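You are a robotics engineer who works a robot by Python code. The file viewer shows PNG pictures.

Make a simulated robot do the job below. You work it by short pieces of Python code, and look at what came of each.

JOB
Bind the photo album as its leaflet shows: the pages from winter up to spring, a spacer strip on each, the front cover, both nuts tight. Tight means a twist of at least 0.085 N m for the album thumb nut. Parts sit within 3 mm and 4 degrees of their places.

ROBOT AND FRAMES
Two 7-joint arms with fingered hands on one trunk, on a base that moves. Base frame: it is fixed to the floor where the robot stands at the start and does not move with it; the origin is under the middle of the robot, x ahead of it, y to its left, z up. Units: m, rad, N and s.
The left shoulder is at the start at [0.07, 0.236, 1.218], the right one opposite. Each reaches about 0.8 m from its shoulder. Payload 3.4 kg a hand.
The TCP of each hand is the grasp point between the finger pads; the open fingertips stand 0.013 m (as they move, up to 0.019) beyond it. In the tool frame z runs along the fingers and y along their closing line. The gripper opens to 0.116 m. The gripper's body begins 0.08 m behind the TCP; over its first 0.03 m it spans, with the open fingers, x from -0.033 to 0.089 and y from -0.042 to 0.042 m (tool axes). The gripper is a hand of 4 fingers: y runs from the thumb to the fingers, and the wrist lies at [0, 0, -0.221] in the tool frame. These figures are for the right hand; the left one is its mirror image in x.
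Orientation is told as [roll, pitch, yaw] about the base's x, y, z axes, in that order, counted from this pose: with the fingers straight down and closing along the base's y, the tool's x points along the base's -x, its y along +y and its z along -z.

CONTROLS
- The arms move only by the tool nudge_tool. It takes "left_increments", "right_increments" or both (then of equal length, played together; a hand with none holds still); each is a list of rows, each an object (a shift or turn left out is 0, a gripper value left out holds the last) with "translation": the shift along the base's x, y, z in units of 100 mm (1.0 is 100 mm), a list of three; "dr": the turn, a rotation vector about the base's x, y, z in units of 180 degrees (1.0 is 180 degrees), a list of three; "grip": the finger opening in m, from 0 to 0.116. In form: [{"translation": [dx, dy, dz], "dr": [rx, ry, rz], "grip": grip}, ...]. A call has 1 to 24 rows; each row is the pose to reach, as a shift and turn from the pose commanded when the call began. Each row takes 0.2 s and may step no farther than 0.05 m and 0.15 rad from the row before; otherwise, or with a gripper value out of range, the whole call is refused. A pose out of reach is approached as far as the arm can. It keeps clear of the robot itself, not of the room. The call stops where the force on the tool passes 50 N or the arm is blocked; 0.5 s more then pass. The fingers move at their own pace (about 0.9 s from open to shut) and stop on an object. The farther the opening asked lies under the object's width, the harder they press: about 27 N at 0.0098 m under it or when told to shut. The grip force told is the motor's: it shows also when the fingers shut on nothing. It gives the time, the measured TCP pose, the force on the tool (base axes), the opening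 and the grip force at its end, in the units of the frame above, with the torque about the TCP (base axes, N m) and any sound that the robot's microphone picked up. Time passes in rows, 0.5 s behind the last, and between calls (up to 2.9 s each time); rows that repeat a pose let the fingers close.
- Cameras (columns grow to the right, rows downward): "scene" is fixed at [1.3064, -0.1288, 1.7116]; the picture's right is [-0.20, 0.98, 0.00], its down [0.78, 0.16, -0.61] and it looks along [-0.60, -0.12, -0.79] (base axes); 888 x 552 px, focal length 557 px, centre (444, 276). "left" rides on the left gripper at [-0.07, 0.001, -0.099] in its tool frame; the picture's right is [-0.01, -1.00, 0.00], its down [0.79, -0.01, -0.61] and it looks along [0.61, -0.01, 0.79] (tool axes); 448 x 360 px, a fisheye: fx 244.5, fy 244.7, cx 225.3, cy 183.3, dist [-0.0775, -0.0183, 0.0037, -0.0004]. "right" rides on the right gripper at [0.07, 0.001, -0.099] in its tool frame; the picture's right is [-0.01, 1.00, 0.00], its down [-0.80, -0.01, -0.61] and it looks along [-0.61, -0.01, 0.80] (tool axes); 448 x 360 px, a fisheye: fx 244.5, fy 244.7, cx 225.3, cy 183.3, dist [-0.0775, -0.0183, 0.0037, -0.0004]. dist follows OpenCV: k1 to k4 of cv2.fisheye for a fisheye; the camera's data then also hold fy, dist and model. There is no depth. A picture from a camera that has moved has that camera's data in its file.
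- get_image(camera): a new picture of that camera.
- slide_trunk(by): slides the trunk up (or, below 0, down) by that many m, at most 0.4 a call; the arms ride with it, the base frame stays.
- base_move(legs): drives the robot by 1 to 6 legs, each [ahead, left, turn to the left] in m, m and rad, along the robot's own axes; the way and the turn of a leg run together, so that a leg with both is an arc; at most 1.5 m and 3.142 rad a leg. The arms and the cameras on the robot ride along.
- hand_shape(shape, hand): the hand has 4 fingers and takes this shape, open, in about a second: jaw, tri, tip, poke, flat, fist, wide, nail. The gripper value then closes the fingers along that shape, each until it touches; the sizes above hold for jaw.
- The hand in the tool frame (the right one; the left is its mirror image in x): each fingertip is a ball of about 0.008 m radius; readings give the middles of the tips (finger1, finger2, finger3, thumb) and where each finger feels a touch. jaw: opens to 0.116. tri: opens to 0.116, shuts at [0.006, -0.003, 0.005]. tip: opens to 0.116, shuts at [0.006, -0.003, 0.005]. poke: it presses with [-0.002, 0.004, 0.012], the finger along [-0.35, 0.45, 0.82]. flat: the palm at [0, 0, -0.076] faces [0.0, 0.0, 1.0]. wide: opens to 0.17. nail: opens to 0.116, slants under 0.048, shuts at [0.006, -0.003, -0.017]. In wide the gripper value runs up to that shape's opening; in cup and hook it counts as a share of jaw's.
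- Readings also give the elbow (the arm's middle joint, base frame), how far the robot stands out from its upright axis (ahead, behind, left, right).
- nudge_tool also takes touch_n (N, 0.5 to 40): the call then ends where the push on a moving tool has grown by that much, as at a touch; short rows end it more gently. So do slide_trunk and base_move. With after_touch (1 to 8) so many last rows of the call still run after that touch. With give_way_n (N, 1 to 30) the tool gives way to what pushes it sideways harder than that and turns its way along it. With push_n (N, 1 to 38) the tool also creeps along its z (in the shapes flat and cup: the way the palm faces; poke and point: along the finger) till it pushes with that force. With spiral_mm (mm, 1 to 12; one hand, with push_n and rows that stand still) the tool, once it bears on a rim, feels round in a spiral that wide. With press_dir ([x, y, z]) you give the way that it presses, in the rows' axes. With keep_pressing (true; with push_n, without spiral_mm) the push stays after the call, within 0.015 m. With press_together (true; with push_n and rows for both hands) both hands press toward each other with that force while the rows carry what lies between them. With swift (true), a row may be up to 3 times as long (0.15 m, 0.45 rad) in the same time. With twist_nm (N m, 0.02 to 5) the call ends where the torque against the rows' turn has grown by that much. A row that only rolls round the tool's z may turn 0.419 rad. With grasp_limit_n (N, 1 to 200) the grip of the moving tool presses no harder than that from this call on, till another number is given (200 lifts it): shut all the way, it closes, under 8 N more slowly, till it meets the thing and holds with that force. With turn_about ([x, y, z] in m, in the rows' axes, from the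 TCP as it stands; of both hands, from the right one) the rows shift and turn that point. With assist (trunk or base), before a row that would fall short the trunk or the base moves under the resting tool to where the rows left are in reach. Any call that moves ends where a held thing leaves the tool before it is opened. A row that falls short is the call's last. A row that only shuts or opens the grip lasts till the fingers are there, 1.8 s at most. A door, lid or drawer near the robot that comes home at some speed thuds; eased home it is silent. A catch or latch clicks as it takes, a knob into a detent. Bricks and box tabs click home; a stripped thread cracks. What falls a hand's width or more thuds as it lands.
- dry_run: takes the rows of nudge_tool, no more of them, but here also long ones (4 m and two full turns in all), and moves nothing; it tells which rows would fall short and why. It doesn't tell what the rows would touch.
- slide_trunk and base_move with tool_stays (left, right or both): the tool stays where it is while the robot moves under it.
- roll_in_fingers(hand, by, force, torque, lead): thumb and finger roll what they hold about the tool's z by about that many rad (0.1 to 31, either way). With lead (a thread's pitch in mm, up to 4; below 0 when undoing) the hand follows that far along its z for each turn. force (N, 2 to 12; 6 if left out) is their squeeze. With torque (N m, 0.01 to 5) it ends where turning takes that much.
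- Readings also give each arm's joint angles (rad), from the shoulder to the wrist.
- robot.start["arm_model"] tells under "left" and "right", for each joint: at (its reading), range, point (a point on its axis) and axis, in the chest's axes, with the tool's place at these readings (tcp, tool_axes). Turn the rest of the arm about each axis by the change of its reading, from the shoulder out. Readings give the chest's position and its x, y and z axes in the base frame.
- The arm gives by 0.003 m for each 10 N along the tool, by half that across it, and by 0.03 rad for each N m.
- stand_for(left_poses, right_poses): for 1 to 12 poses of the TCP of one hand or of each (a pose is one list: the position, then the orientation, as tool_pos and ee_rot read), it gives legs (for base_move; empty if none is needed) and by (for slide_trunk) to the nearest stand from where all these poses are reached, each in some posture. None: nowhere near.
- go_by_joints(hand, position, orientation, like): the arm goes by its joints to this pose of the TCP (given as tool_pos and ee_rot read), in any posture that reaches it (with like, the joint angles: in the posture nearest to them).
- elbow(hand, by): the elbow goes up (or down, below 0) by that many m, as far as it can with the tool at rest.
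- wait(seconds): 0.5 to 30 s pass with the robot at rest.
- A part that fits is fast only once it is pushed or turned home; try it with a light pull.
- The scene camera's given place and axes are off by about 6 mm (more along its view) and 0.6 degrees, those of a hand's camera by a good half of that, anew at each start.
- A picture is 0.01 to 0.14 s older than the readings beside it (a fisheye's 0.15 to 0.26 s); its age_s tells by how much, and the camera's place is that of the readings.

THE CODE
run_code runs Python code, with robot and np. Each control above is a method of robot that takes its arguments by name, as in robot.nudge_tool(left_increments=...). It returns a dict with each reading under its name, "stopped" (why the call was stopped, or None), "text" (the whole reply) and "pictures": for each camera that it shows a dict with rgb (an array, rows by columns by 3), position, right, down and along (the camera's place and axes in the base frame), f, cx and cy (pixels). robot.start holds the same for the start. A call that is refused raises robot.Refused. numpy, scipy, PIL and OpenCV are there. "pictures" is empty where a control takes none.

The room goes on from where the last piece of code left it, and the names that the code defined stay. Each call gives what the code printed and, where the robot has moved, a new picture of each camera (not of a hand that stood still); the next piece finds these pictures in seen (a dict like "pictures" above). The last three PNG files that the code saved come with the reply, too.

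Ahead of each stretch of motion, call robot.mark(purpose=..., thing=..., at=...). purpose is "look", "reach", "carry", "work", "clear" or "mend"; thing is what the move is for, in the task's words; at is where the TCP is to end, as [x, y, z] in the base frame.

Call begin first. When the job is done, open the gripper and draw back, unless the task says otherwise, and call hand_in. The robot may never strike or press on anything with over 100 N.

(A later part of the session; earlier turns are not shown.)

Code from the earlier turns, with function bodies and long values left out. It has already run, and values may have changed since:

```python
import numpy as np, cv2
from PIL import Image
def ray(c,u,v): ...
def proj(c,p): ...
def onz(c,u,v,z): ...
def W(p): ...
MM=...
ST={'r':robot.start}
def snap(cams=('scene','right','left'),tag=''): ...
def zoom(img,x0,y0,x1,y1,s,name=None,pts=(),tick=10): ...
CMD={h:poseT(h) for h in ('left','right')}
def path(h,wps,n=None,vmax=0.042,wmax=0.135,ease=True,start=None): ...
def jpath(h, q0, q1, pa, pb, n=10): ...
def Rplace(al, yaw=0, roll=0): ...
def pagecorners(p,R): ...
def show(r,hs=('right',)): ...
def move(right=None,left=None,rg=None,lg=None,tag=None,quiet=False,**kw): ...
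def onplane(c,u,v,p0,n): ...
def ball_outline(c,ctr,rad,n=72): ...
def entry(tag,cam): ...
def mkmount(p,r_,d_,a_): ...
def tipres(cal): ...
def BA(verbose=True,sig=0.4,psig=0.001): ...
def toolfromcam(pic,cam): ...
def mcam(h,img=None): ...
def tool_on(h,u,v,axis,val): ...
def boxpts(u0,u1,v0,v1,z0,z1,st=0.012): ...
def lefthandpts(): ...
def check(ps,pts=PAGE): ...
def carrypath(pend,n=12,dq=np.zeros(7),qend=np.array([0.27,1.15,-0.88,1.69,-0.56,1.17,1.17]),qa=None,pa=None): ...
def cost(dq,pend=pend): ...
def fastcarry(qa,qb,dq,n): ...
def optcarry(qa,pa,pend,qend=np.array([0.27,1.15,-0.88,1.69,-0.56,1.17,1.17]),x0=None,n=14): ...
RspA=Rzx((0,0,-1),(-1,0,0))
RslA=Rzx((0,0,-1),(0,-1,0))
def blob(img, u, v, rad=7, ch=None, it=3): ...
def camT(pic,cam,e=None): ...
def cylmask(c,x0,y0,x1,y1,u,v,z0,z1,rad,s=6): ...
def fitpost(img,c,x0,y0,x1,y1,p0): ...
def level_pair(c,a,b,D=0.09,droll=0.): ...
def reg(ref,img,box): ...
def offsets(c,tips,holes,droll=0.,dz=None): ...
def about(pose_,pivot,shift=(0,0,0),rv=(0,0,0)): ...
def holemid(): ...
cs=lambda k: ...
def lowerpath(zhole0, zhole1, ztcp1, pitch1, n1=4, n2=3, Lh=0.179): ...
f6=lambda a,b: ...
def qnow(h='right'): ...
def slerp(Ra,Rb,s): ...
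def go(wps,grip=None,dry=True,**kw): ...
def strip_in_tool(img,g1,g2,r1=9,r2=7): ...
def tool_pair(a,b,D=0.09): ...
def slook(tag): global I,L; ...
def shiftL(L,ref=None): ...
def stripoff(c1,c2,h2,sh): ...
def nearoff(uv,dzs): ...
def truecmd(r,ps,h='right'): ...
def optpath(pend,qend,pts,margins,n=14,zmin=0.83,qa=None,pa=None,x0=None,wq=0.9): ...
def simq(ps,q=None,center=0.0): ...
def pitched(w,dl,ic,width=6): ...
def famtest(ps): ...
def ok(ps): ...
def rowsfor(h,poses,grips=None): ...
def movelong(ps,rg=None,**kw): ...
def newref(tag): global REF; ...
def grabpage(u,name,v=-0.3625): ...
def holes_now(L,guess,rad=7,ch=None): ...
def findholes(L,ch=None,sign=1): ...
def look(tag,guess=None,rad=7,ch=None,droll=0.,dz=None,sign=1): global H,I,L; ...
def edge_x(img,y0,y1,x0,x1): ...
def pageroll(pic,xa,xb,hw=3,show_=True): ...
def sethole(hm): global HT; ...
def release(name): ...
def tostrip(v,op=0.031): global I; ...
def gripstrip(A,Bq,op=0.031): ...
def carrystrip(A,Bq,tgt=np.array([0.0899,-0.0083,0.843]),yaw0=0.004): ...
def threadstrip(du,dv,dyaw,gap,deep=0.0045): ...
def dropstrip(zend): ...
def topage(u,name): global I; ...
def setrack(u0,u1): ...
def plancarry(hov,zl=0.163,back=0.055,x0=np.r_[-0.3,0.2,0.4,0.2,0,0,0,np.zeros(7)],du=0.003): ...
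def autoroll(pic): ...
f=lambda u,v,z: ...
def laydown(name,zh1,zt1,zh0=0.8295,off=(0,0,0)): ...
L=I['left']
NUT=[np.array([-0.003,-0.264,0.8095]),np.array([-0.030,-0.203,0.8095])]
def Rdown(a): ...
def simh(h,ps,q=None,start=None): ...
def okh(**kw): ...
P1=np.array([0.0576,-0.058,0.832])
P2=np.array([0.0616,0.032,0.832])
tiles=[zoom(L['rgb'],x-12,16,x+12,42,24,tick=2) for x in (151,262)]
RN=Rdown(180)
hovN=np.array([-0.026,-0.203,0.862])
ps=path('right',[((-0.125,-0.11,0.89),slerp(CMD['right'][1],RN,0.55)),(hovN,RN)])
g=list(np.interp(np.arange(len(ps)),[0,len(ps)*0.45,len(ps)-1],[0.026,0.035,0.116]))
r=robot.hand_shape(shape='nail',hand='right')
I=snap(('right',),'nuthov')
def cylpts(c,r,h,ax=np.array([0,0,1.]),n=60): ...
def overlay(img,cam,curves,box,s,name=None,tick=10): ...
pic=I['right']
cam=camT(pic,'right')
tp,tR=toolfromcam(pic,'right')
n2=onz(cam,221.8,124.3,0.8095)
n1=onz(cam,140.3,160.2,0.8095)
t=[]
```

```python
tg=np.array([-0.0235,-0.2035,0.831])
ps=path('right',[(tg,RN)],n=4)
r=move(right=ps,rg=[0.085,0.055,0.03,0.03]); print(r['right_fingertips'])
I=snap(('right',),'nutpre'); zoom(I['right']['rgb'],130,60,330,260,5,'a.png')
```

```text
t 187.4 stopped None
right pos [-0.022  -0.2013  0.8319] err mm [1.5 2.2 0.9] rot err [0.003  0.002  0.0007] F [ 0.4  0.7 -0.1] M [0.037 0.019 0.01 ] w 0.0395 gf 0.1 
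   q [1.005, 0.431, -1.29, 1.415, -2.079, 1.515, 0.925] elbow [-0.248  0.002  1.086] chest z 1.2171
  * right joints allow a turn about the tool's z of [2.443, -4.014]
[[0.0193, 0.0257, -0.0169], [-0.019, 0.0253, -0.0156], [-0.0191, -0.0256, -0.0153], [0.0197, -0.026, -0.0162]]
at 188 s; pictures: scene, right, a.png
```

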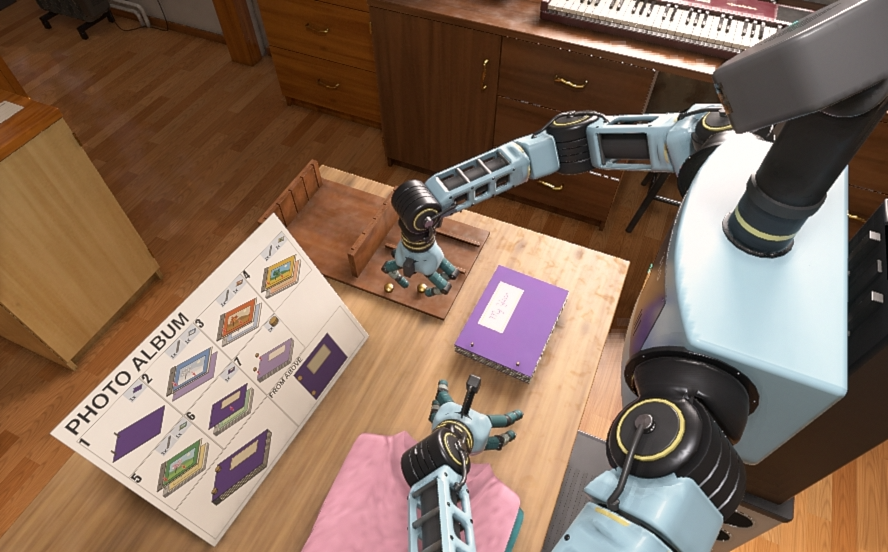

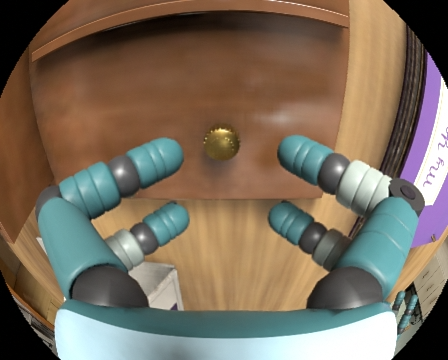

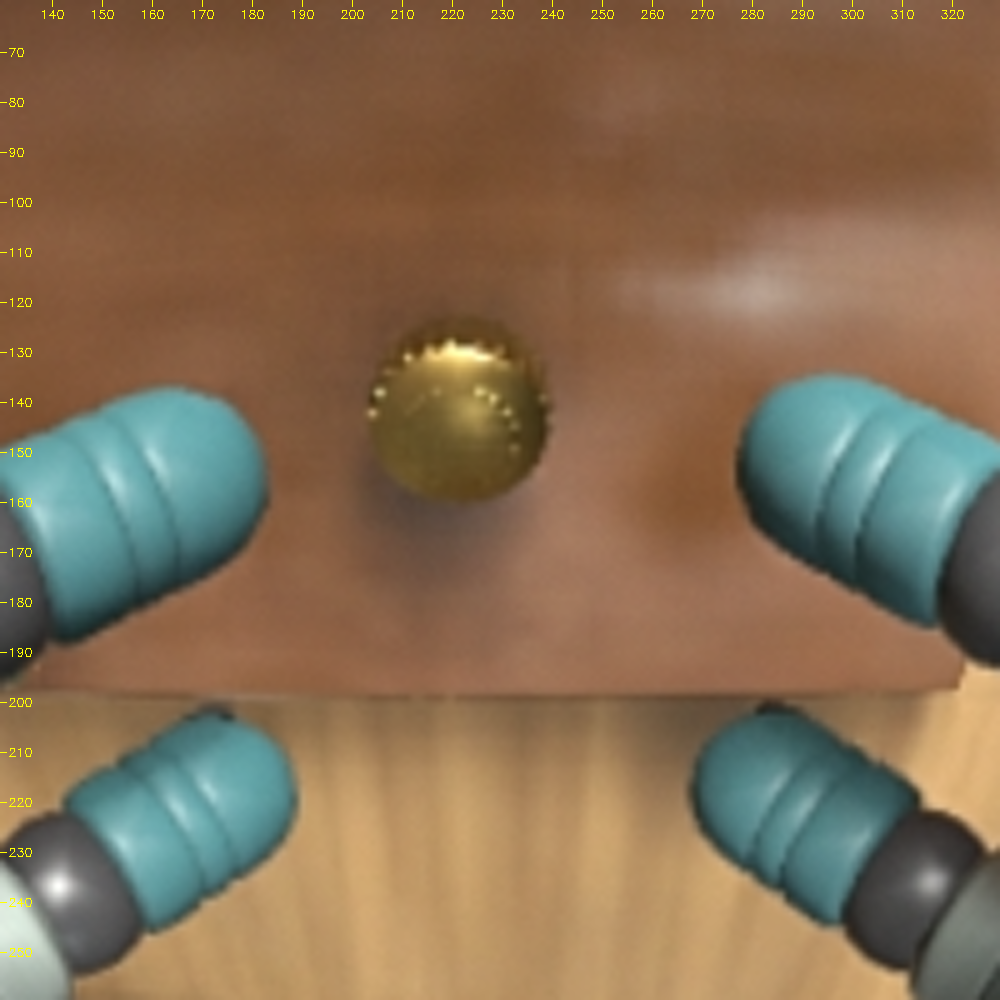

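```python
r=robot.wait(seconds=0.5); ST['r']=r; show(r); print(r['right_fingertips'])
I=snap(('right',),'nutpre2'); zoom(I['right']['rgb'],130,60,330,260,5,'a.png')
print({k:(v if k not in('pictures','arm_model') else '') for k,v in robot.start.items() if k!='text'})
```

```text
t 188.0 stopped None
right pos [-0.022  -0.2013  0.832 ] err mm [1.5 2.2 1. ] rot err [0.003  0.002  0.0007] F [-0.2  0.6  0.1] M [0.008 0.012 0.03 ] w 0.0294 gf 0.1 
   q [1.005, 0.431, -1.29, 1.415, -2.079, 1.515, 0.925] elbow [-0.248  0.002  1.086] chest z 1.2171
  * left_mean force [0.02, -0.24, -0.28]
  * right_mean force [0.2, -0.26, -0.44]
[[0.0187, 0.0219, -0.0181], [-0.0188, 0.0226, -0.0181], [-0.0191, -0.0231, -0.0176], [0.0189, -0.0217, -0.0177]]
{'stopped': None, 'time': 0.0, 'left_tool_pos': [0.4045, -0.0736, 1.0356], 'left_ee_rot': [-0.001, 0.001, -0.001], 'left_ft_force': [0.9, 0.3, 0.5], 'left_wrist_torque': [0.0, 0.02, -0.01], 'left_width': 0.1158, 'left_gripper_force': 0.0, 'left_shape': 'jaw', 'left_fingertips': [[-0.0193, 0.066, 0.0051], [0.0183, 0.0657, 0.0053], [0.0194, -0.0661, 0.0051], [-0.0188, -0.066, 0.0049]], 'left_joint angles': [1.492, 0.051, -1.372, 1.538, -1.66, 1.763, -0.099], 'left_elbow': [0.3452, 0.2233, 1.2015], 'right_tool_pos': [0.3268, -0.3445, 1.0955], 'right_ee_rot': [0.002, -0.001, -0.003], 'right_ft_force': [-0.8, -0.1, -1.0], 'right_wrist_torque': [0.0, -0.02, 0.02], 'right_width': 0.1159, 'right_gripper_force': 0.1, 'right_shape': 'jaw', 'right_fingertips': [[0.0196, 0.0662, 0.0054], [-0.0195, 0.0664, 0.0048], [-0.0197, -0.066, 0.0055], [0.0191, -0.0658, 0.0048]], 'right_joint angles': [0.396, 1.939, -0.159, 2.283, -1.147, 1.539, 2.175], 'right_elbow': [0.0618, -0.4948, 1.3181], 'trunk travel left (down, up)': [-0.725, 0.215], 'robot x, y, heading':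 [-0.0016, 0.0012, 0.001], 'stands out': [0.501, 0.263, 0.293, 0.57], 'chest position': [0.0025, -0.0025, 1.2183], 'chest axes': [[1.0, 0.0, -0.0022], [0.0, 1.0, 0.0016], [0.0022, -0.0016, 1.0]], 'pictures': '', 'arm_model': ''}
at 188 s; pictures: scene, right, a.png
```

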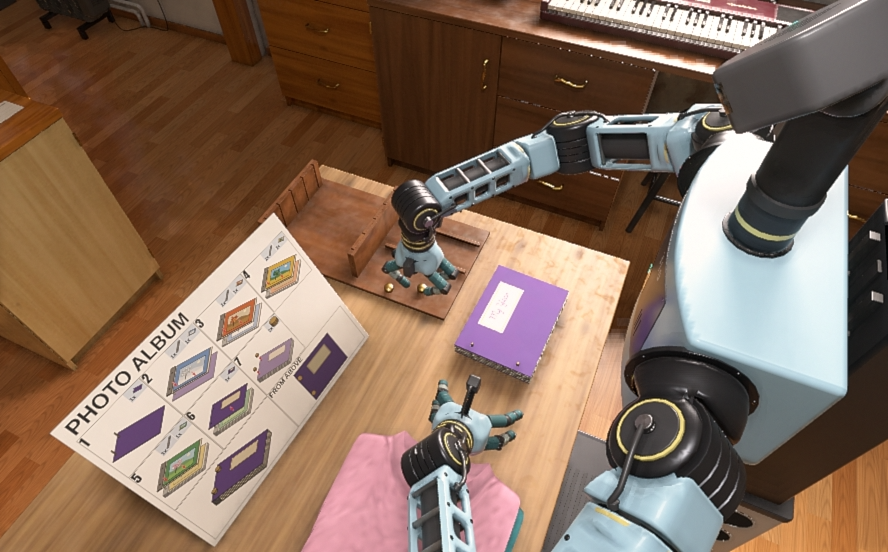

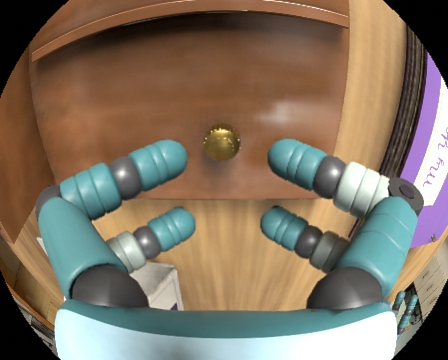

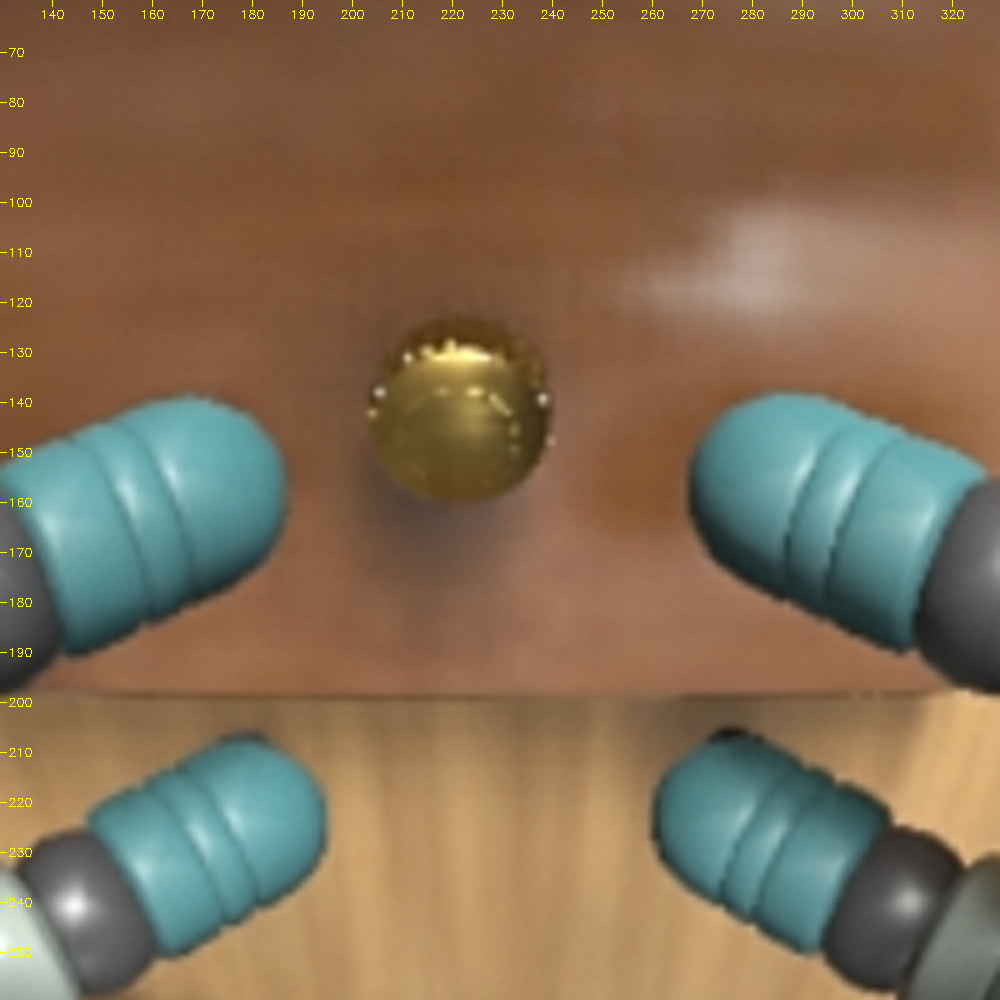

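```python
pic2=I['right']; cam2=camT(pic2,'right'); tp2,tR2=toolfromcam(pic2,'right'); print(tp2)
from scipy.optimize import least_squares
def tri(obs):
    A=np.zeros((3,3)); b=np.zeros(3)
    for c,u,v in obs:
        o,d=ray(c,u,v); M=np.eye(3)-np.outer(d,d); A+=M; b+=M@o
    return np.linalg.solve(A,b)
print('tri',tri([(cam,221.8,124.0),(cam2,221.6,141.3)]))
for zc in (0.8075,0.8085,0.8095):
    n=onz(cam2,221.6,141.3,zc); print(zc,n,(n-tp2)@tR2)
n=onz(cam2,221.6,141.3,0.8085)
a,b=cylpts(n-[0,0,0.004],0.0097,0.008)
t=[overlay(pic2['rgb'],cam2,[(a,(255,0,0)),(b,(0,255,0))],(196,116,246,166),14)]
mc=mcam('right'); cv=[]
for tip in r['right_fingertips']:
    tip=np.array(tip); d=tip-mc['position']; d/=np.linalg.norm(d); e1=np.cross(d,[0,0,1]); e1/=np.linalg.norm(e1); e2=np.cross(d,e1); an=np.linspace(0,2*np.pi,40)
    cv.append((tip+0.008*(np.outer(np.cos(an),e1)+np.outer(np.sin(an),e2)),(255,0,0)))
t.append(overlay(pic2['rgb'],mc,cv,(140,120,315,260),5))
Image.fromarray(np.hstack(t)).save('a.png')
for px in ((123,175),(52,203),(36,205),(329,176),(403,192),(421,192)): print(px,tool_on('right',*px,0,0.019))
print('wall end',onz(cam,57,177,0.8045),onz(cam,30,214,0.877),onz(cam,57,52,0.8045), 'tray corner',onz(cam,309,175,0.8045))
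```

```text
[-0.0202 -0.202   0.8314]
tri [-0.029  -0.2049  0.8153]
0.8075 [-0.025  -0.205   0.8075] [ 0.0048 -0.003   0.0239]
0.8085 [-0.0255 -0.205   0.8085] [ 0.0054 -0.003   0.0229]
0.8095 [-0.026  -0.205   0.8095] [ 0.0059 -0.003   0.0219]
(123, 175) [ 0.019  -0.0393 -0.0285]
(52, 203) [ 0.019  -0.0669 -0.0461]
(36, 205) [ 0.019  -0.0768 -0.0481]
(329, 176) [ 0.019   0.0383 -0.0291]
(403, 192) [ 0.019   0.0726 -0.0395]
(421, 192) [ 0.019   0.0866 -0.04  ]
wall end [ 0.0188 -0.3715  0.8045] [-0.0004 -0.3447  0.877 ] [-0.1017 -0.3336  0.8045] tray corner [ 0.0184 -0.1349  0.8045]
at 188 s; pictures: a.png
```

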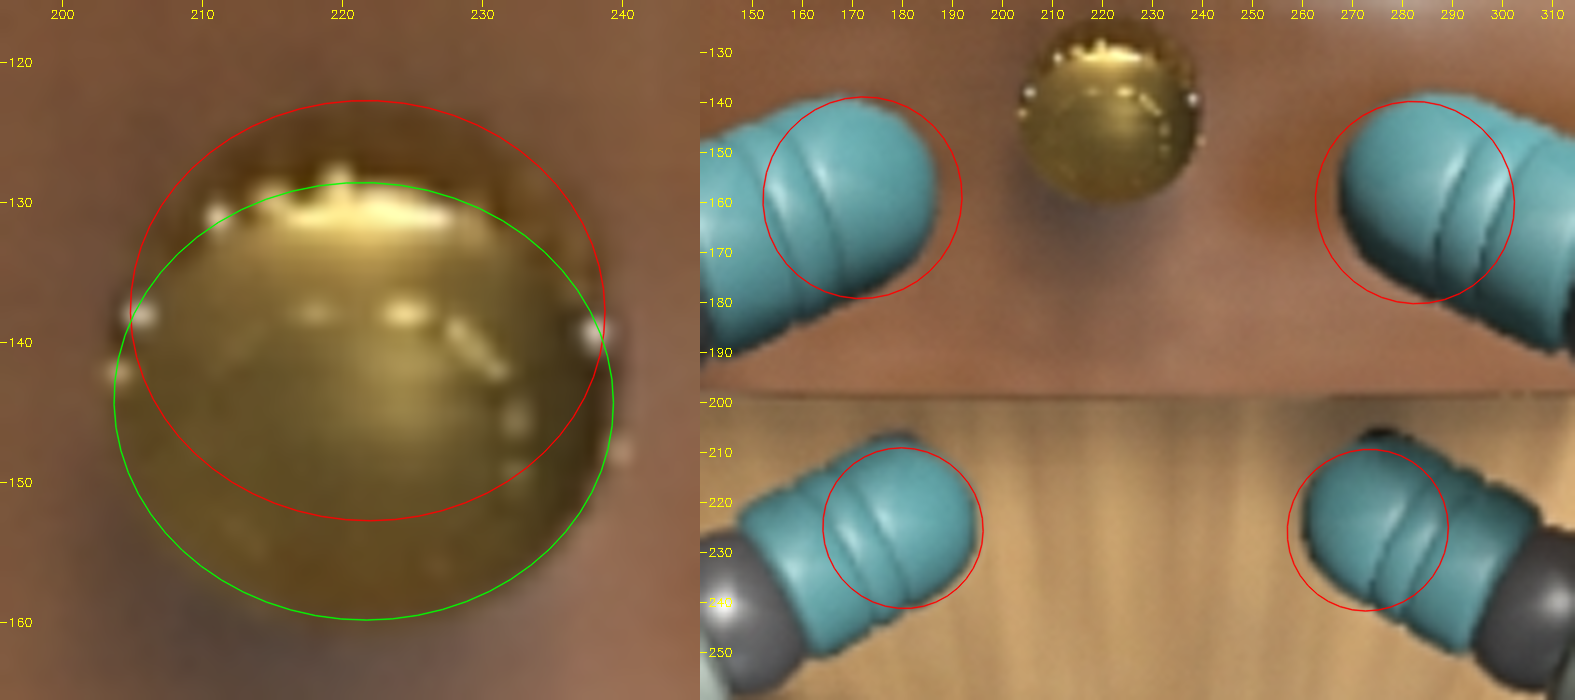

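```python
tg=np.array([-0.0101,-0.2066,0.8012])
robot.mark(purpose='reach',thing='thumb nut',at=W(tg).tolist())
ps=[(np.array([-0.015,-0.2055,0.823]),RN),(np.array([-0.0105,-0.2066,0.812]),RN),(np.array([-0.0101,-0.2066,0.804]),RN),(tg,RN)]
r=move(right=ps); print(r['right_fingertips'])
I=snap(('right',),'nutlow'); 
pic3=I['right']; cam3=camT(pic3,'right'); tp3,tR3=toolfromcam(pic3,'right'); print(tp3)
a,b=cylpts(np.array([0.019,0,tp3[2]-0.8045]),0.01,-0.008)
overlay(pic3['rgb'],mc,[(a,(255,0,0)),(b,(0,255,0))],(160,100,295,200),10,'a.png')
```

```text
t 189.3 stopped None
right pos [-0.0088 -0.204   0.8024] err mm [1.3 2.6 1.2] rot err [0.003  0.002  0.0007] F [ 0.7  0.1 -0.8] M [ 0.022 -0.005 -0.02 ] w 0.0294 gf 0.0 
   q [0.979, 0.36, -1.318, 1.302, -2.108, 1.45, 0.904] elbow [-0.231  0.003  1.074] chest z 1.2171
  * right joints allow a turn about the tool's z of [2.443, -4.014]
[[0.0195, 0.0232, -0.0173], [-0.0183, 0.0214, -0.0172], [-0.019, -0.0235, -0.017], [0.0186, -0.0231, -0.0173]]
[-0.0073 -0.2048  0.7995]
at 189 s; pictures: scene, right, a.png
```

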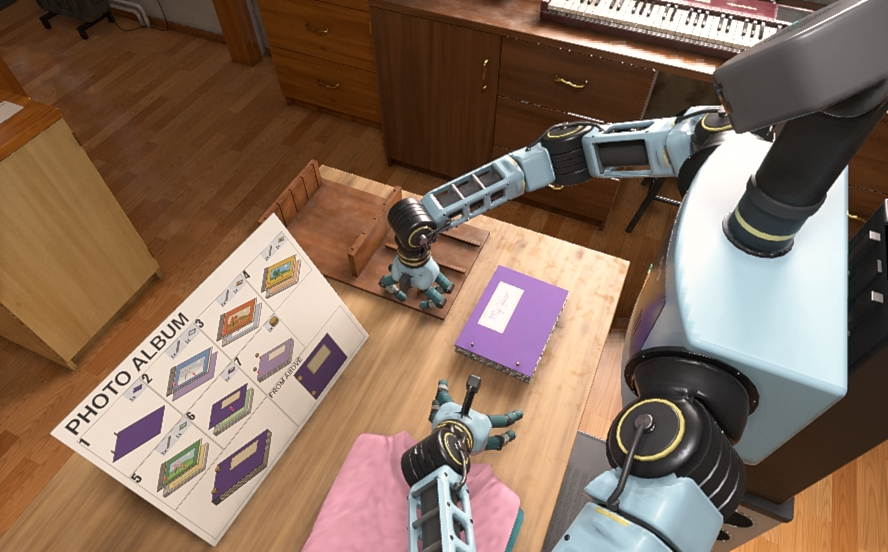

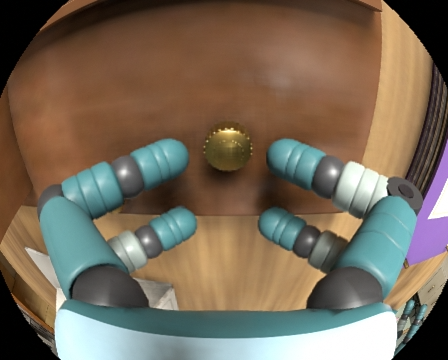

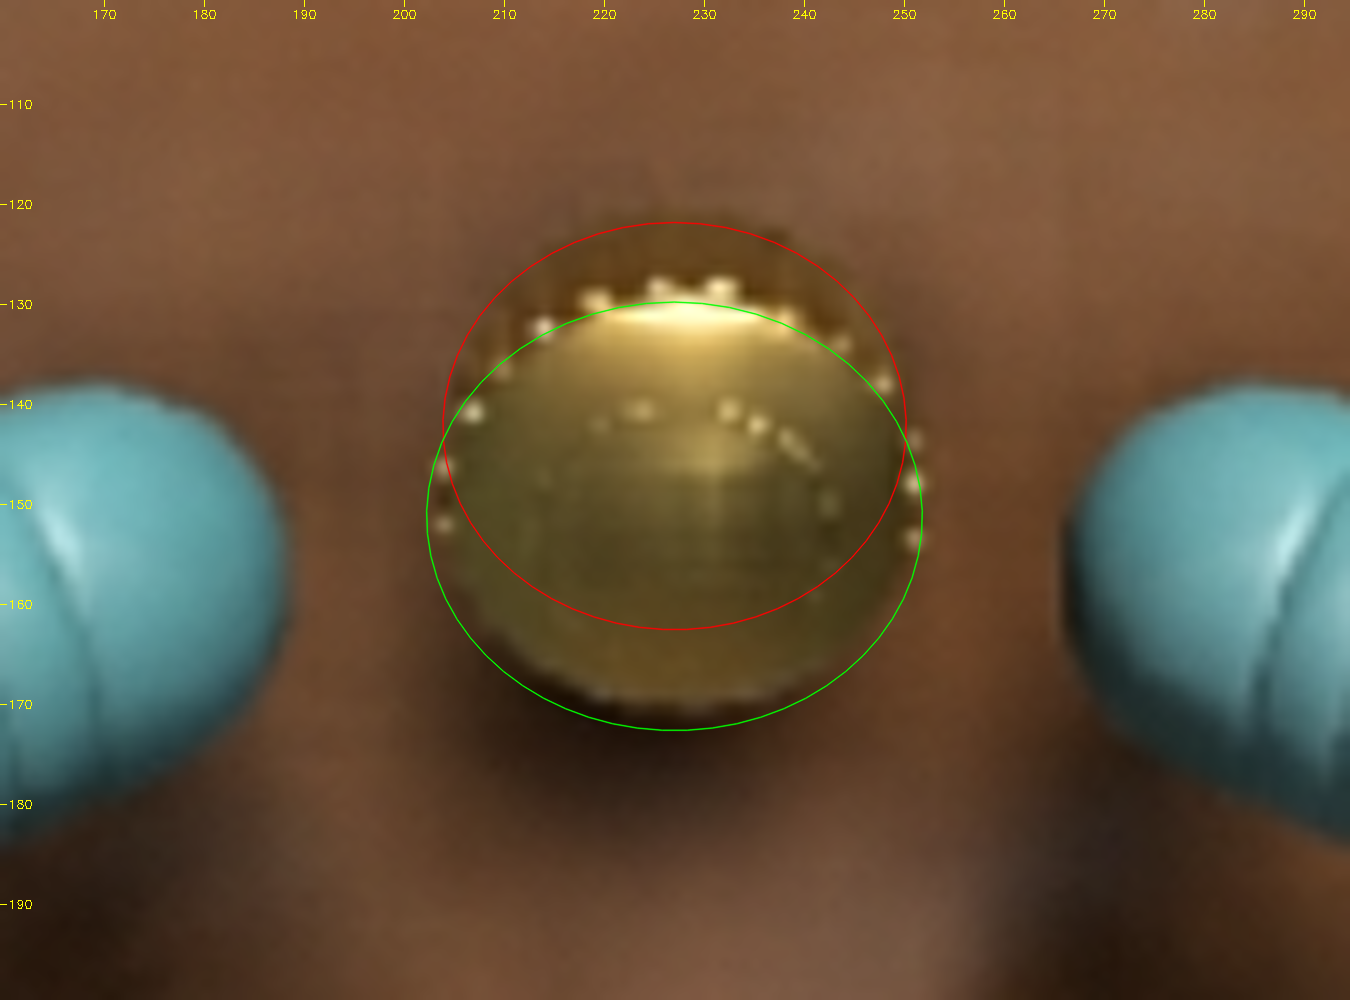

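```python
r=move(right=[CMD['right']]*3,push_n=3); print(r['right_fingertips']); print(r['text'][:400])
I=snap(('right',),'nutlow2'); 
pic3=I['right']; tp3,tR3=toolfromcam(pic3,'right'); print(tp3)
a,b=cylpts(np.array([0.019,0,-0.0085]),0.01,-0.008)
overlay(pic3['rgb'],mc,[(a,(255,0,0)),(b,(0,255,0))],(160,100,295,200),10,'a.png')
```

```text
t 190.2 stopped None
right pos [-0.0099 -0.2042  0.8   ] err mm [ 0.2  2.4 -1.2] rot err [0.002  0.002  0.0007] F [-0.9 -0.3  3.8] M [-0.01  -0.002 -0.02 ] w 0.0296 gf 0.0 
   q [0.979, 0.356, -1.319, 1.297, -2.11, 1.445, 0.904] elbow [-0.229  0.     1.076] chest z 1.2172
  * left_mean force [0.18, -0.14, 0.11]
  * right_mean force [-0.35, -0.42, 1.25]
  * right_touch [[0.0169, 0.0208, -0.008], [-0.0207, 0.0217, -0.0081], [-0.0205, -0.0215, -0.0081], [0.0188, -0.0211, -0.0077]]
  * right joints allow a turn about the tool's z of [2.443, -4.014]
[[0.0195, 0.0232, -0.0173], [-0.0194, 0.0233, -0.0161], [-0.019, -0.0235, -0.017], [0.0186, -0.0231, -0.0173]]
time: 190.2
left_tool_pos: [0.9135, -0.1588, 0.8537]
left_ee_rot: [0.003, -0.773, 2.916]
left_ft_force: [0.1, 0.7, 0.3]
left_mean force: [0.18, -0.14, 0.11]
left_wrist_torque: [-0.01, 0.02, 0.01]
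left_width: 0.1158
left_gripper_force: 0.0
left_shape: jaw
left_fingertips: [[-0.0193, 0.066, 0.0051], [0.0183, 0.0657, 0.0053], [0.0194, -0.0661, 0.0051], [-0.0188, -0.066, 0.0049]]
left_joint angles: [0
[-0.0074 -0.2048  0.7971]
at 190 s; pictures: scene, a.png
```

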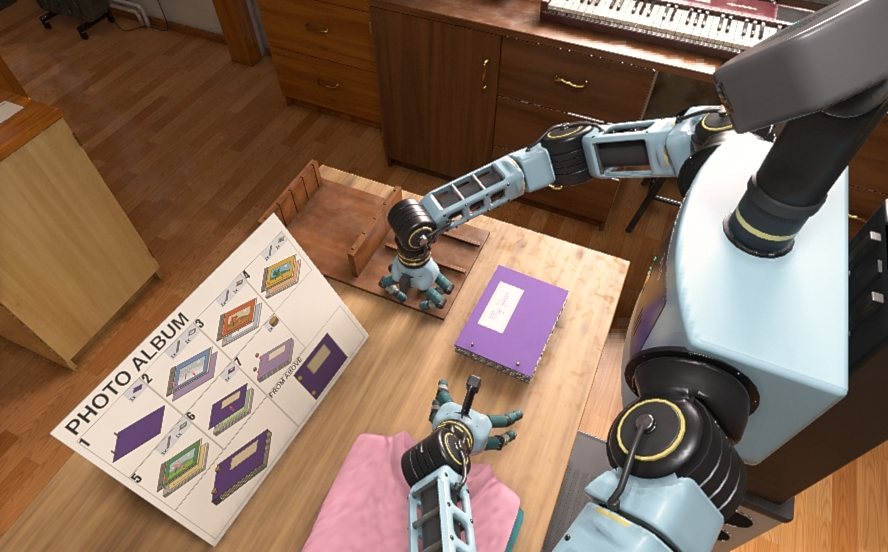

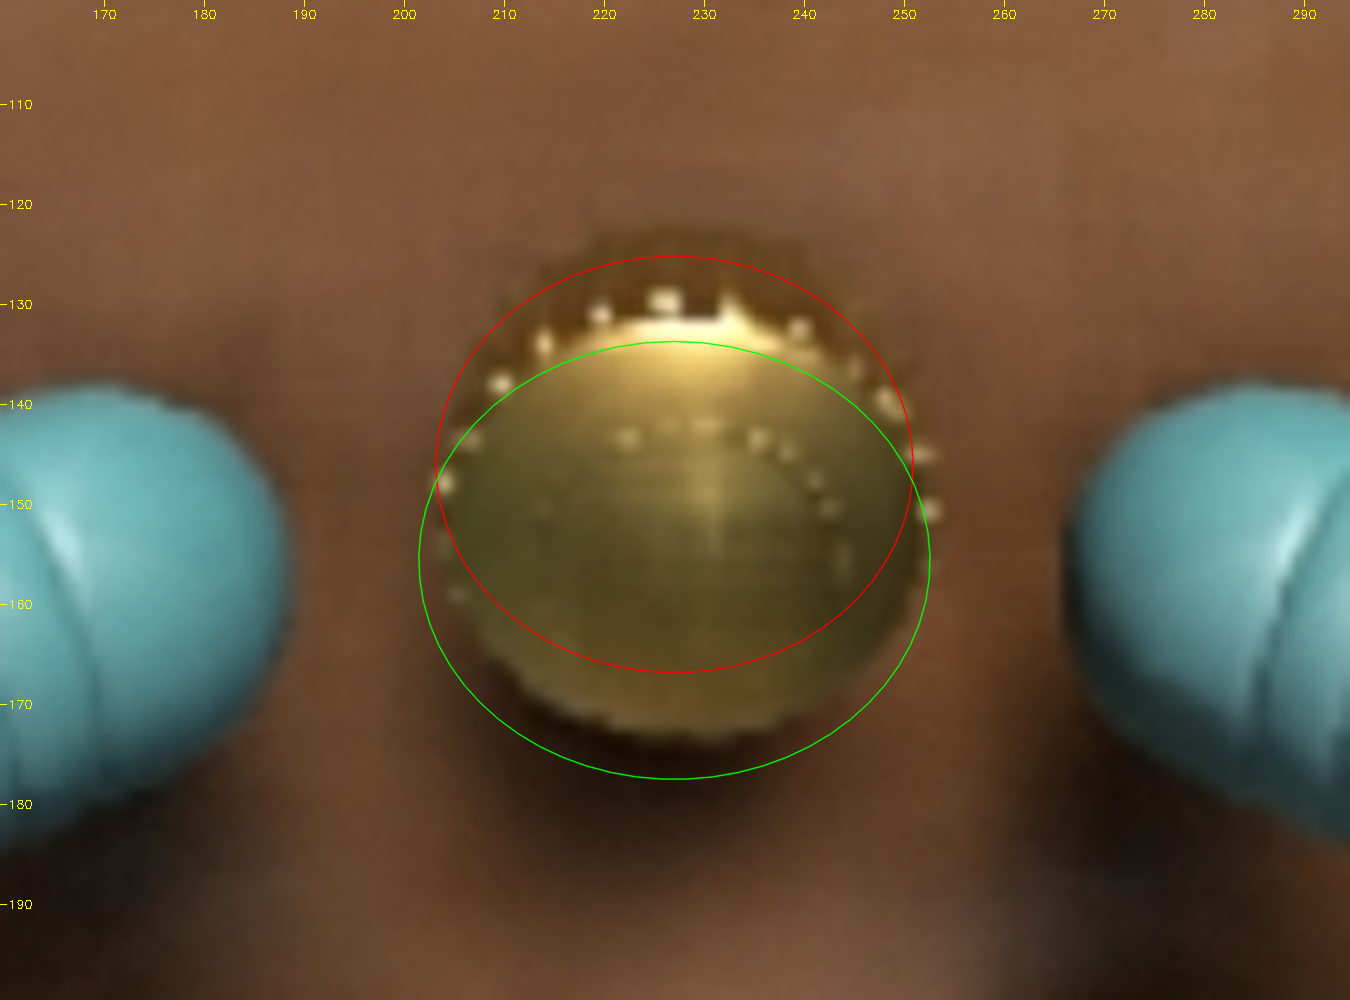

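```python
r=move(right=[CMD['right']]*3,rg=[0.0]*3,push_n=3,grasp_limit_n=5); print(r['right_fingertips'])
I=snap(('right',),'nutshut'); 
pic3=I['right']; tp3,tR3=toolfromcam(pic3,'right'); print(tp3)
a,b=cylpts(np.array([0.02,0,-0.008]),0.0098,-0.008)
overlay(pic3['rgb'],mc,[(a,(255,0,0)),(b,(0,255,0))],(160,100,295,250),7,'a.png')
```

```text
t 191.5 stopped None
right pos [-0.0096 -0.204   0.7995] err mm [ 0.5  2.6 -1.7] rot err [0.002  0.004  0.0007] F [ 1.  -0.3  3.2] M [ 0.009  0.094 -0.01 ] w 0.0107 gf 2.3 
   q [0.977, 0.358, -1.321, 1.299, -2.112, 1.445, 0.904] elbow [-0.229  0.001  1.073] chest z 1.2171
  * left_mean force [0.01, -0.24, 0.03]
  * right_mean force [0.06, 0.11, 2.92]
  * right_touch [[0.0179, 0.0116, -0.0119], None, None, [0.0191, -0.0118, -0.0123]]
  * right joints allow a turn about the tool's z of [2.443, -4.014]
[[0.0192, 0.0163, -0.0178], [-0.019, 0.0071, -0.0179], [-0.019, -0.0065, -0.0181], [0.0186, -0.0155, -0.0171]]
[-0.0067 -0.2036  0.7977]
at 191 s; pictures: scene, right, a.png
```

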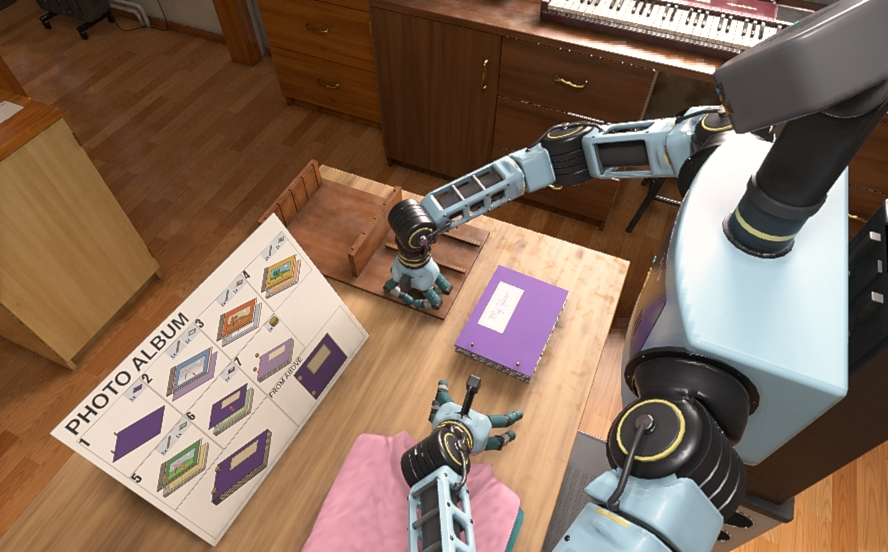

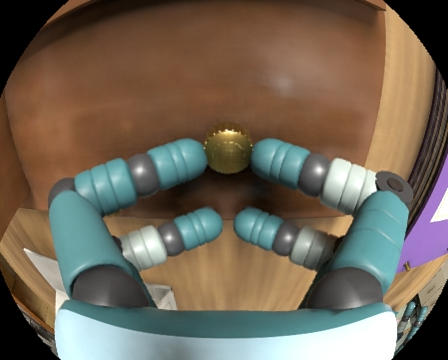

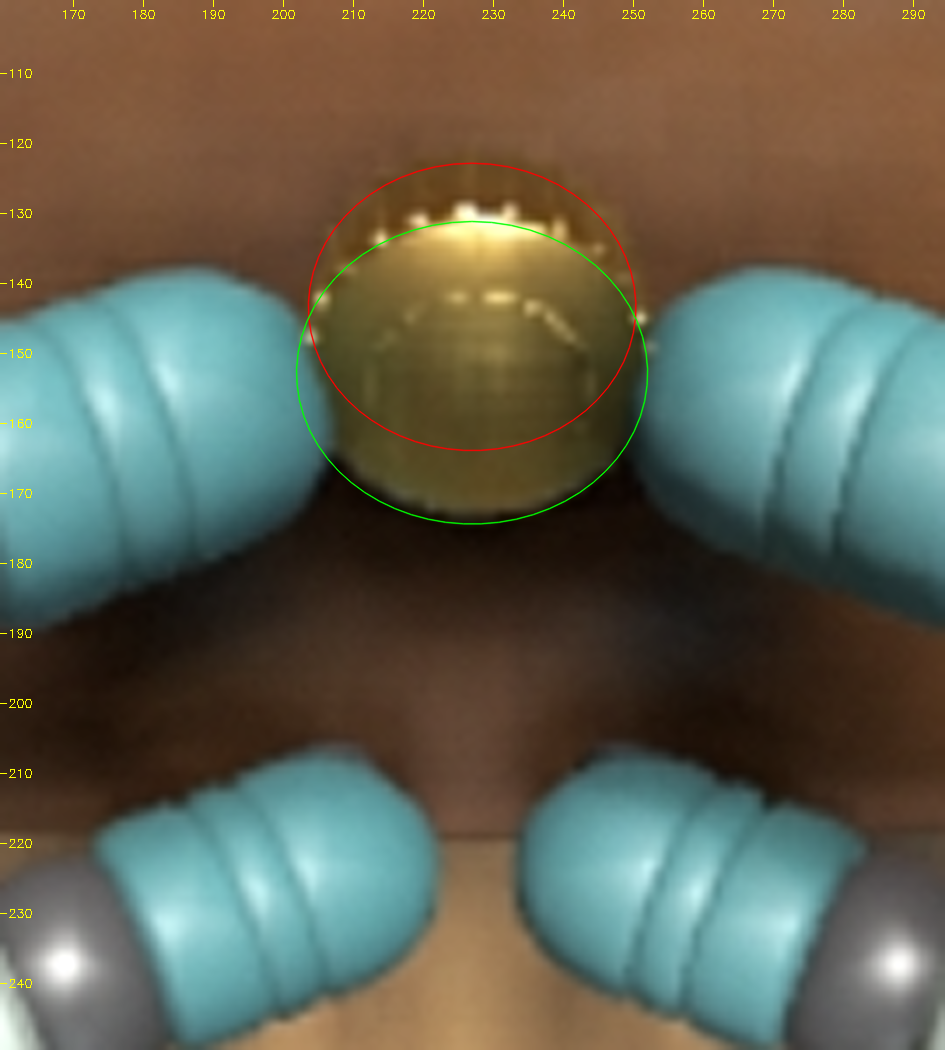

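```python
CMD['right']=(np.array([-0.0101,-0.2066,0.7975]),RN)
p=CMD['right'][0]
robot.mark(purpose='carry',thing='thumb nut',at=W([0.0785,0.029,0.826]).tolist())
r=move(right=[(p,RN),(p+[0,0,0.008],RN),(p+[0,0,0.016],RN)],rg=[0.0]*3); print(r['right_fingertips'])
I=snap(('right',),'nutlift'); 
pic3=I['right']; tp3,tR3=toolfromcam(pic3,'right'); print(tp3)
overlay(pic3['rgb'],mc,[(a,(255,0,0)),(b,(0,255,0))],(160,100,295,250),7,'a.png')
```

```text
t 192.6 stopped None
right pos [-0.0093 -0.203   0.8139] err mm [0.8 3.6 0.4] rot err [0.002  0.002  0.0007] F [ 0.8  0.6 -0.4] M [ 0.022 -0.005  0.   ] w 0.0088 gf 2.8 
   q [0.995, 0.375, -1.309, 1.34, -2.098, 1.478, 0.918] elbow [-0.235  0.001  1.076] chest z 1.2171
  * right_touch [[0.0205, 0.0093, -0.0159], None, None, [0.0214, -0.009, -0.0169]]
  * right joints allow a turn about the tool's z of [2.443, -4.014]
[[0.019, 0.015, -0.016], [-0.0187, 0.0079, -0.0183], [-0.019, -0.0065, -0.0181], [0.0189, -0.0163, -0.0166]]
[-0.0075 -0.2039  0.8122]
at 193 s; pictures: scene, right, a.png
```

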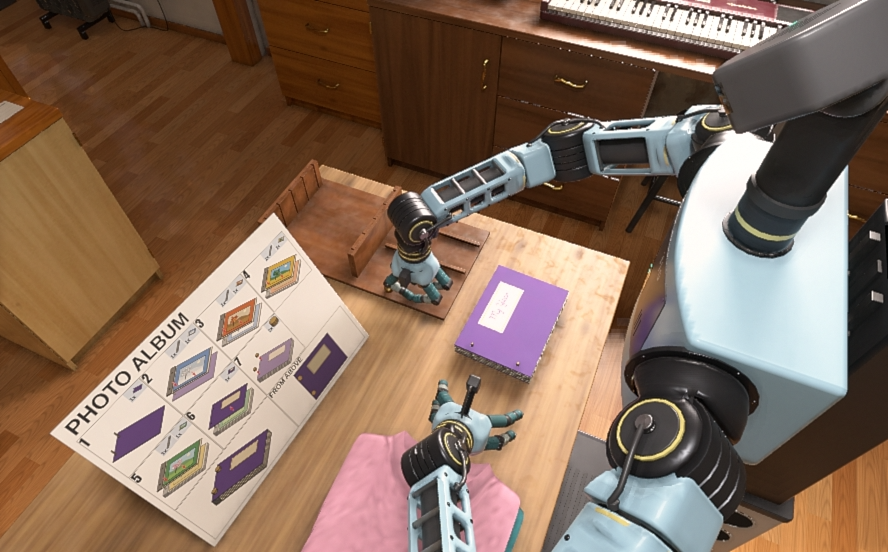

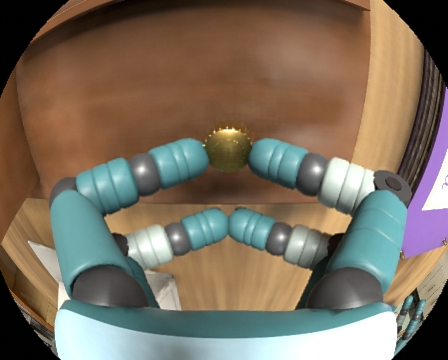

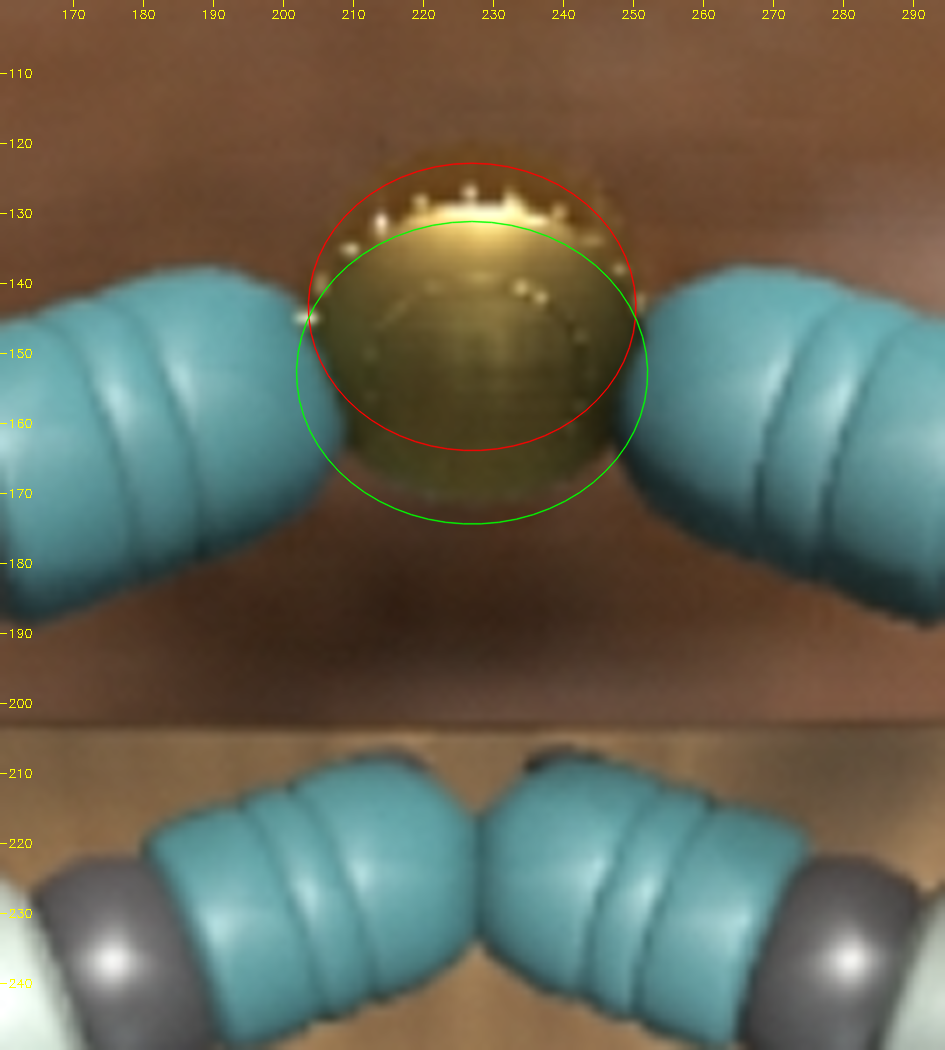

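```python
hv=np.array([0.0795,0.029,0.8495])
ps=path('right',[((-0.002,-0.18,0.84),RN),((0.04,-0.075,0.862),RN),(hv,RN)],vmax=0.036)
print(len(ps),okh(right=ps))
r=move(right=ps); print(r['right_fingertips'])
I=snap(('right','left'),'nuthov2'); 
pic3=I['right']; tp3,tR3=toolfromcam(pic3,'right'); print(tp3)
overlay(pic3['rgb'],mc,[(a,(255,0,0)),(b,(0,255,0))],(180,95,275,185),10,'a.png')
zoom(I['left']['rgb'],110,0,330,90,7,'b.png')
```

```text
9 ok
t 195.0 stopped None
right pos [0.0812 0.0306 0.8522] err mm [1.7 1.6 2.7] rot err [0.002  0.002  0.0007] F [ 0.5 -0.4  0. ] M [ 0.024 -0.015  0.   ] w 0.0082 gf 3.6 
   q [0.826, 0.337, -1.489, 2.093, -2.274, 1.751, 1.66] elbow [-0.222  0.029  1.038] chest z 1.2171
  * right_touch [[0.0211, 0.0093, -0.017], None, None, [0.0209, -0.0091, -0.0174]]
  * right joints allow a turn about the tool's z of [1.571, -4.887]
[[0.0194, 0.0151, -0.0173], [-0.0187, 0.0079, -0.0183], [-0.0184, -0.0059, -0.0188], [0.0189, -0.0163, -0.0166]]
[0.0815 0.0303 0.8493]
at 195 s; pictures: scene, right, a.png, b.png
```

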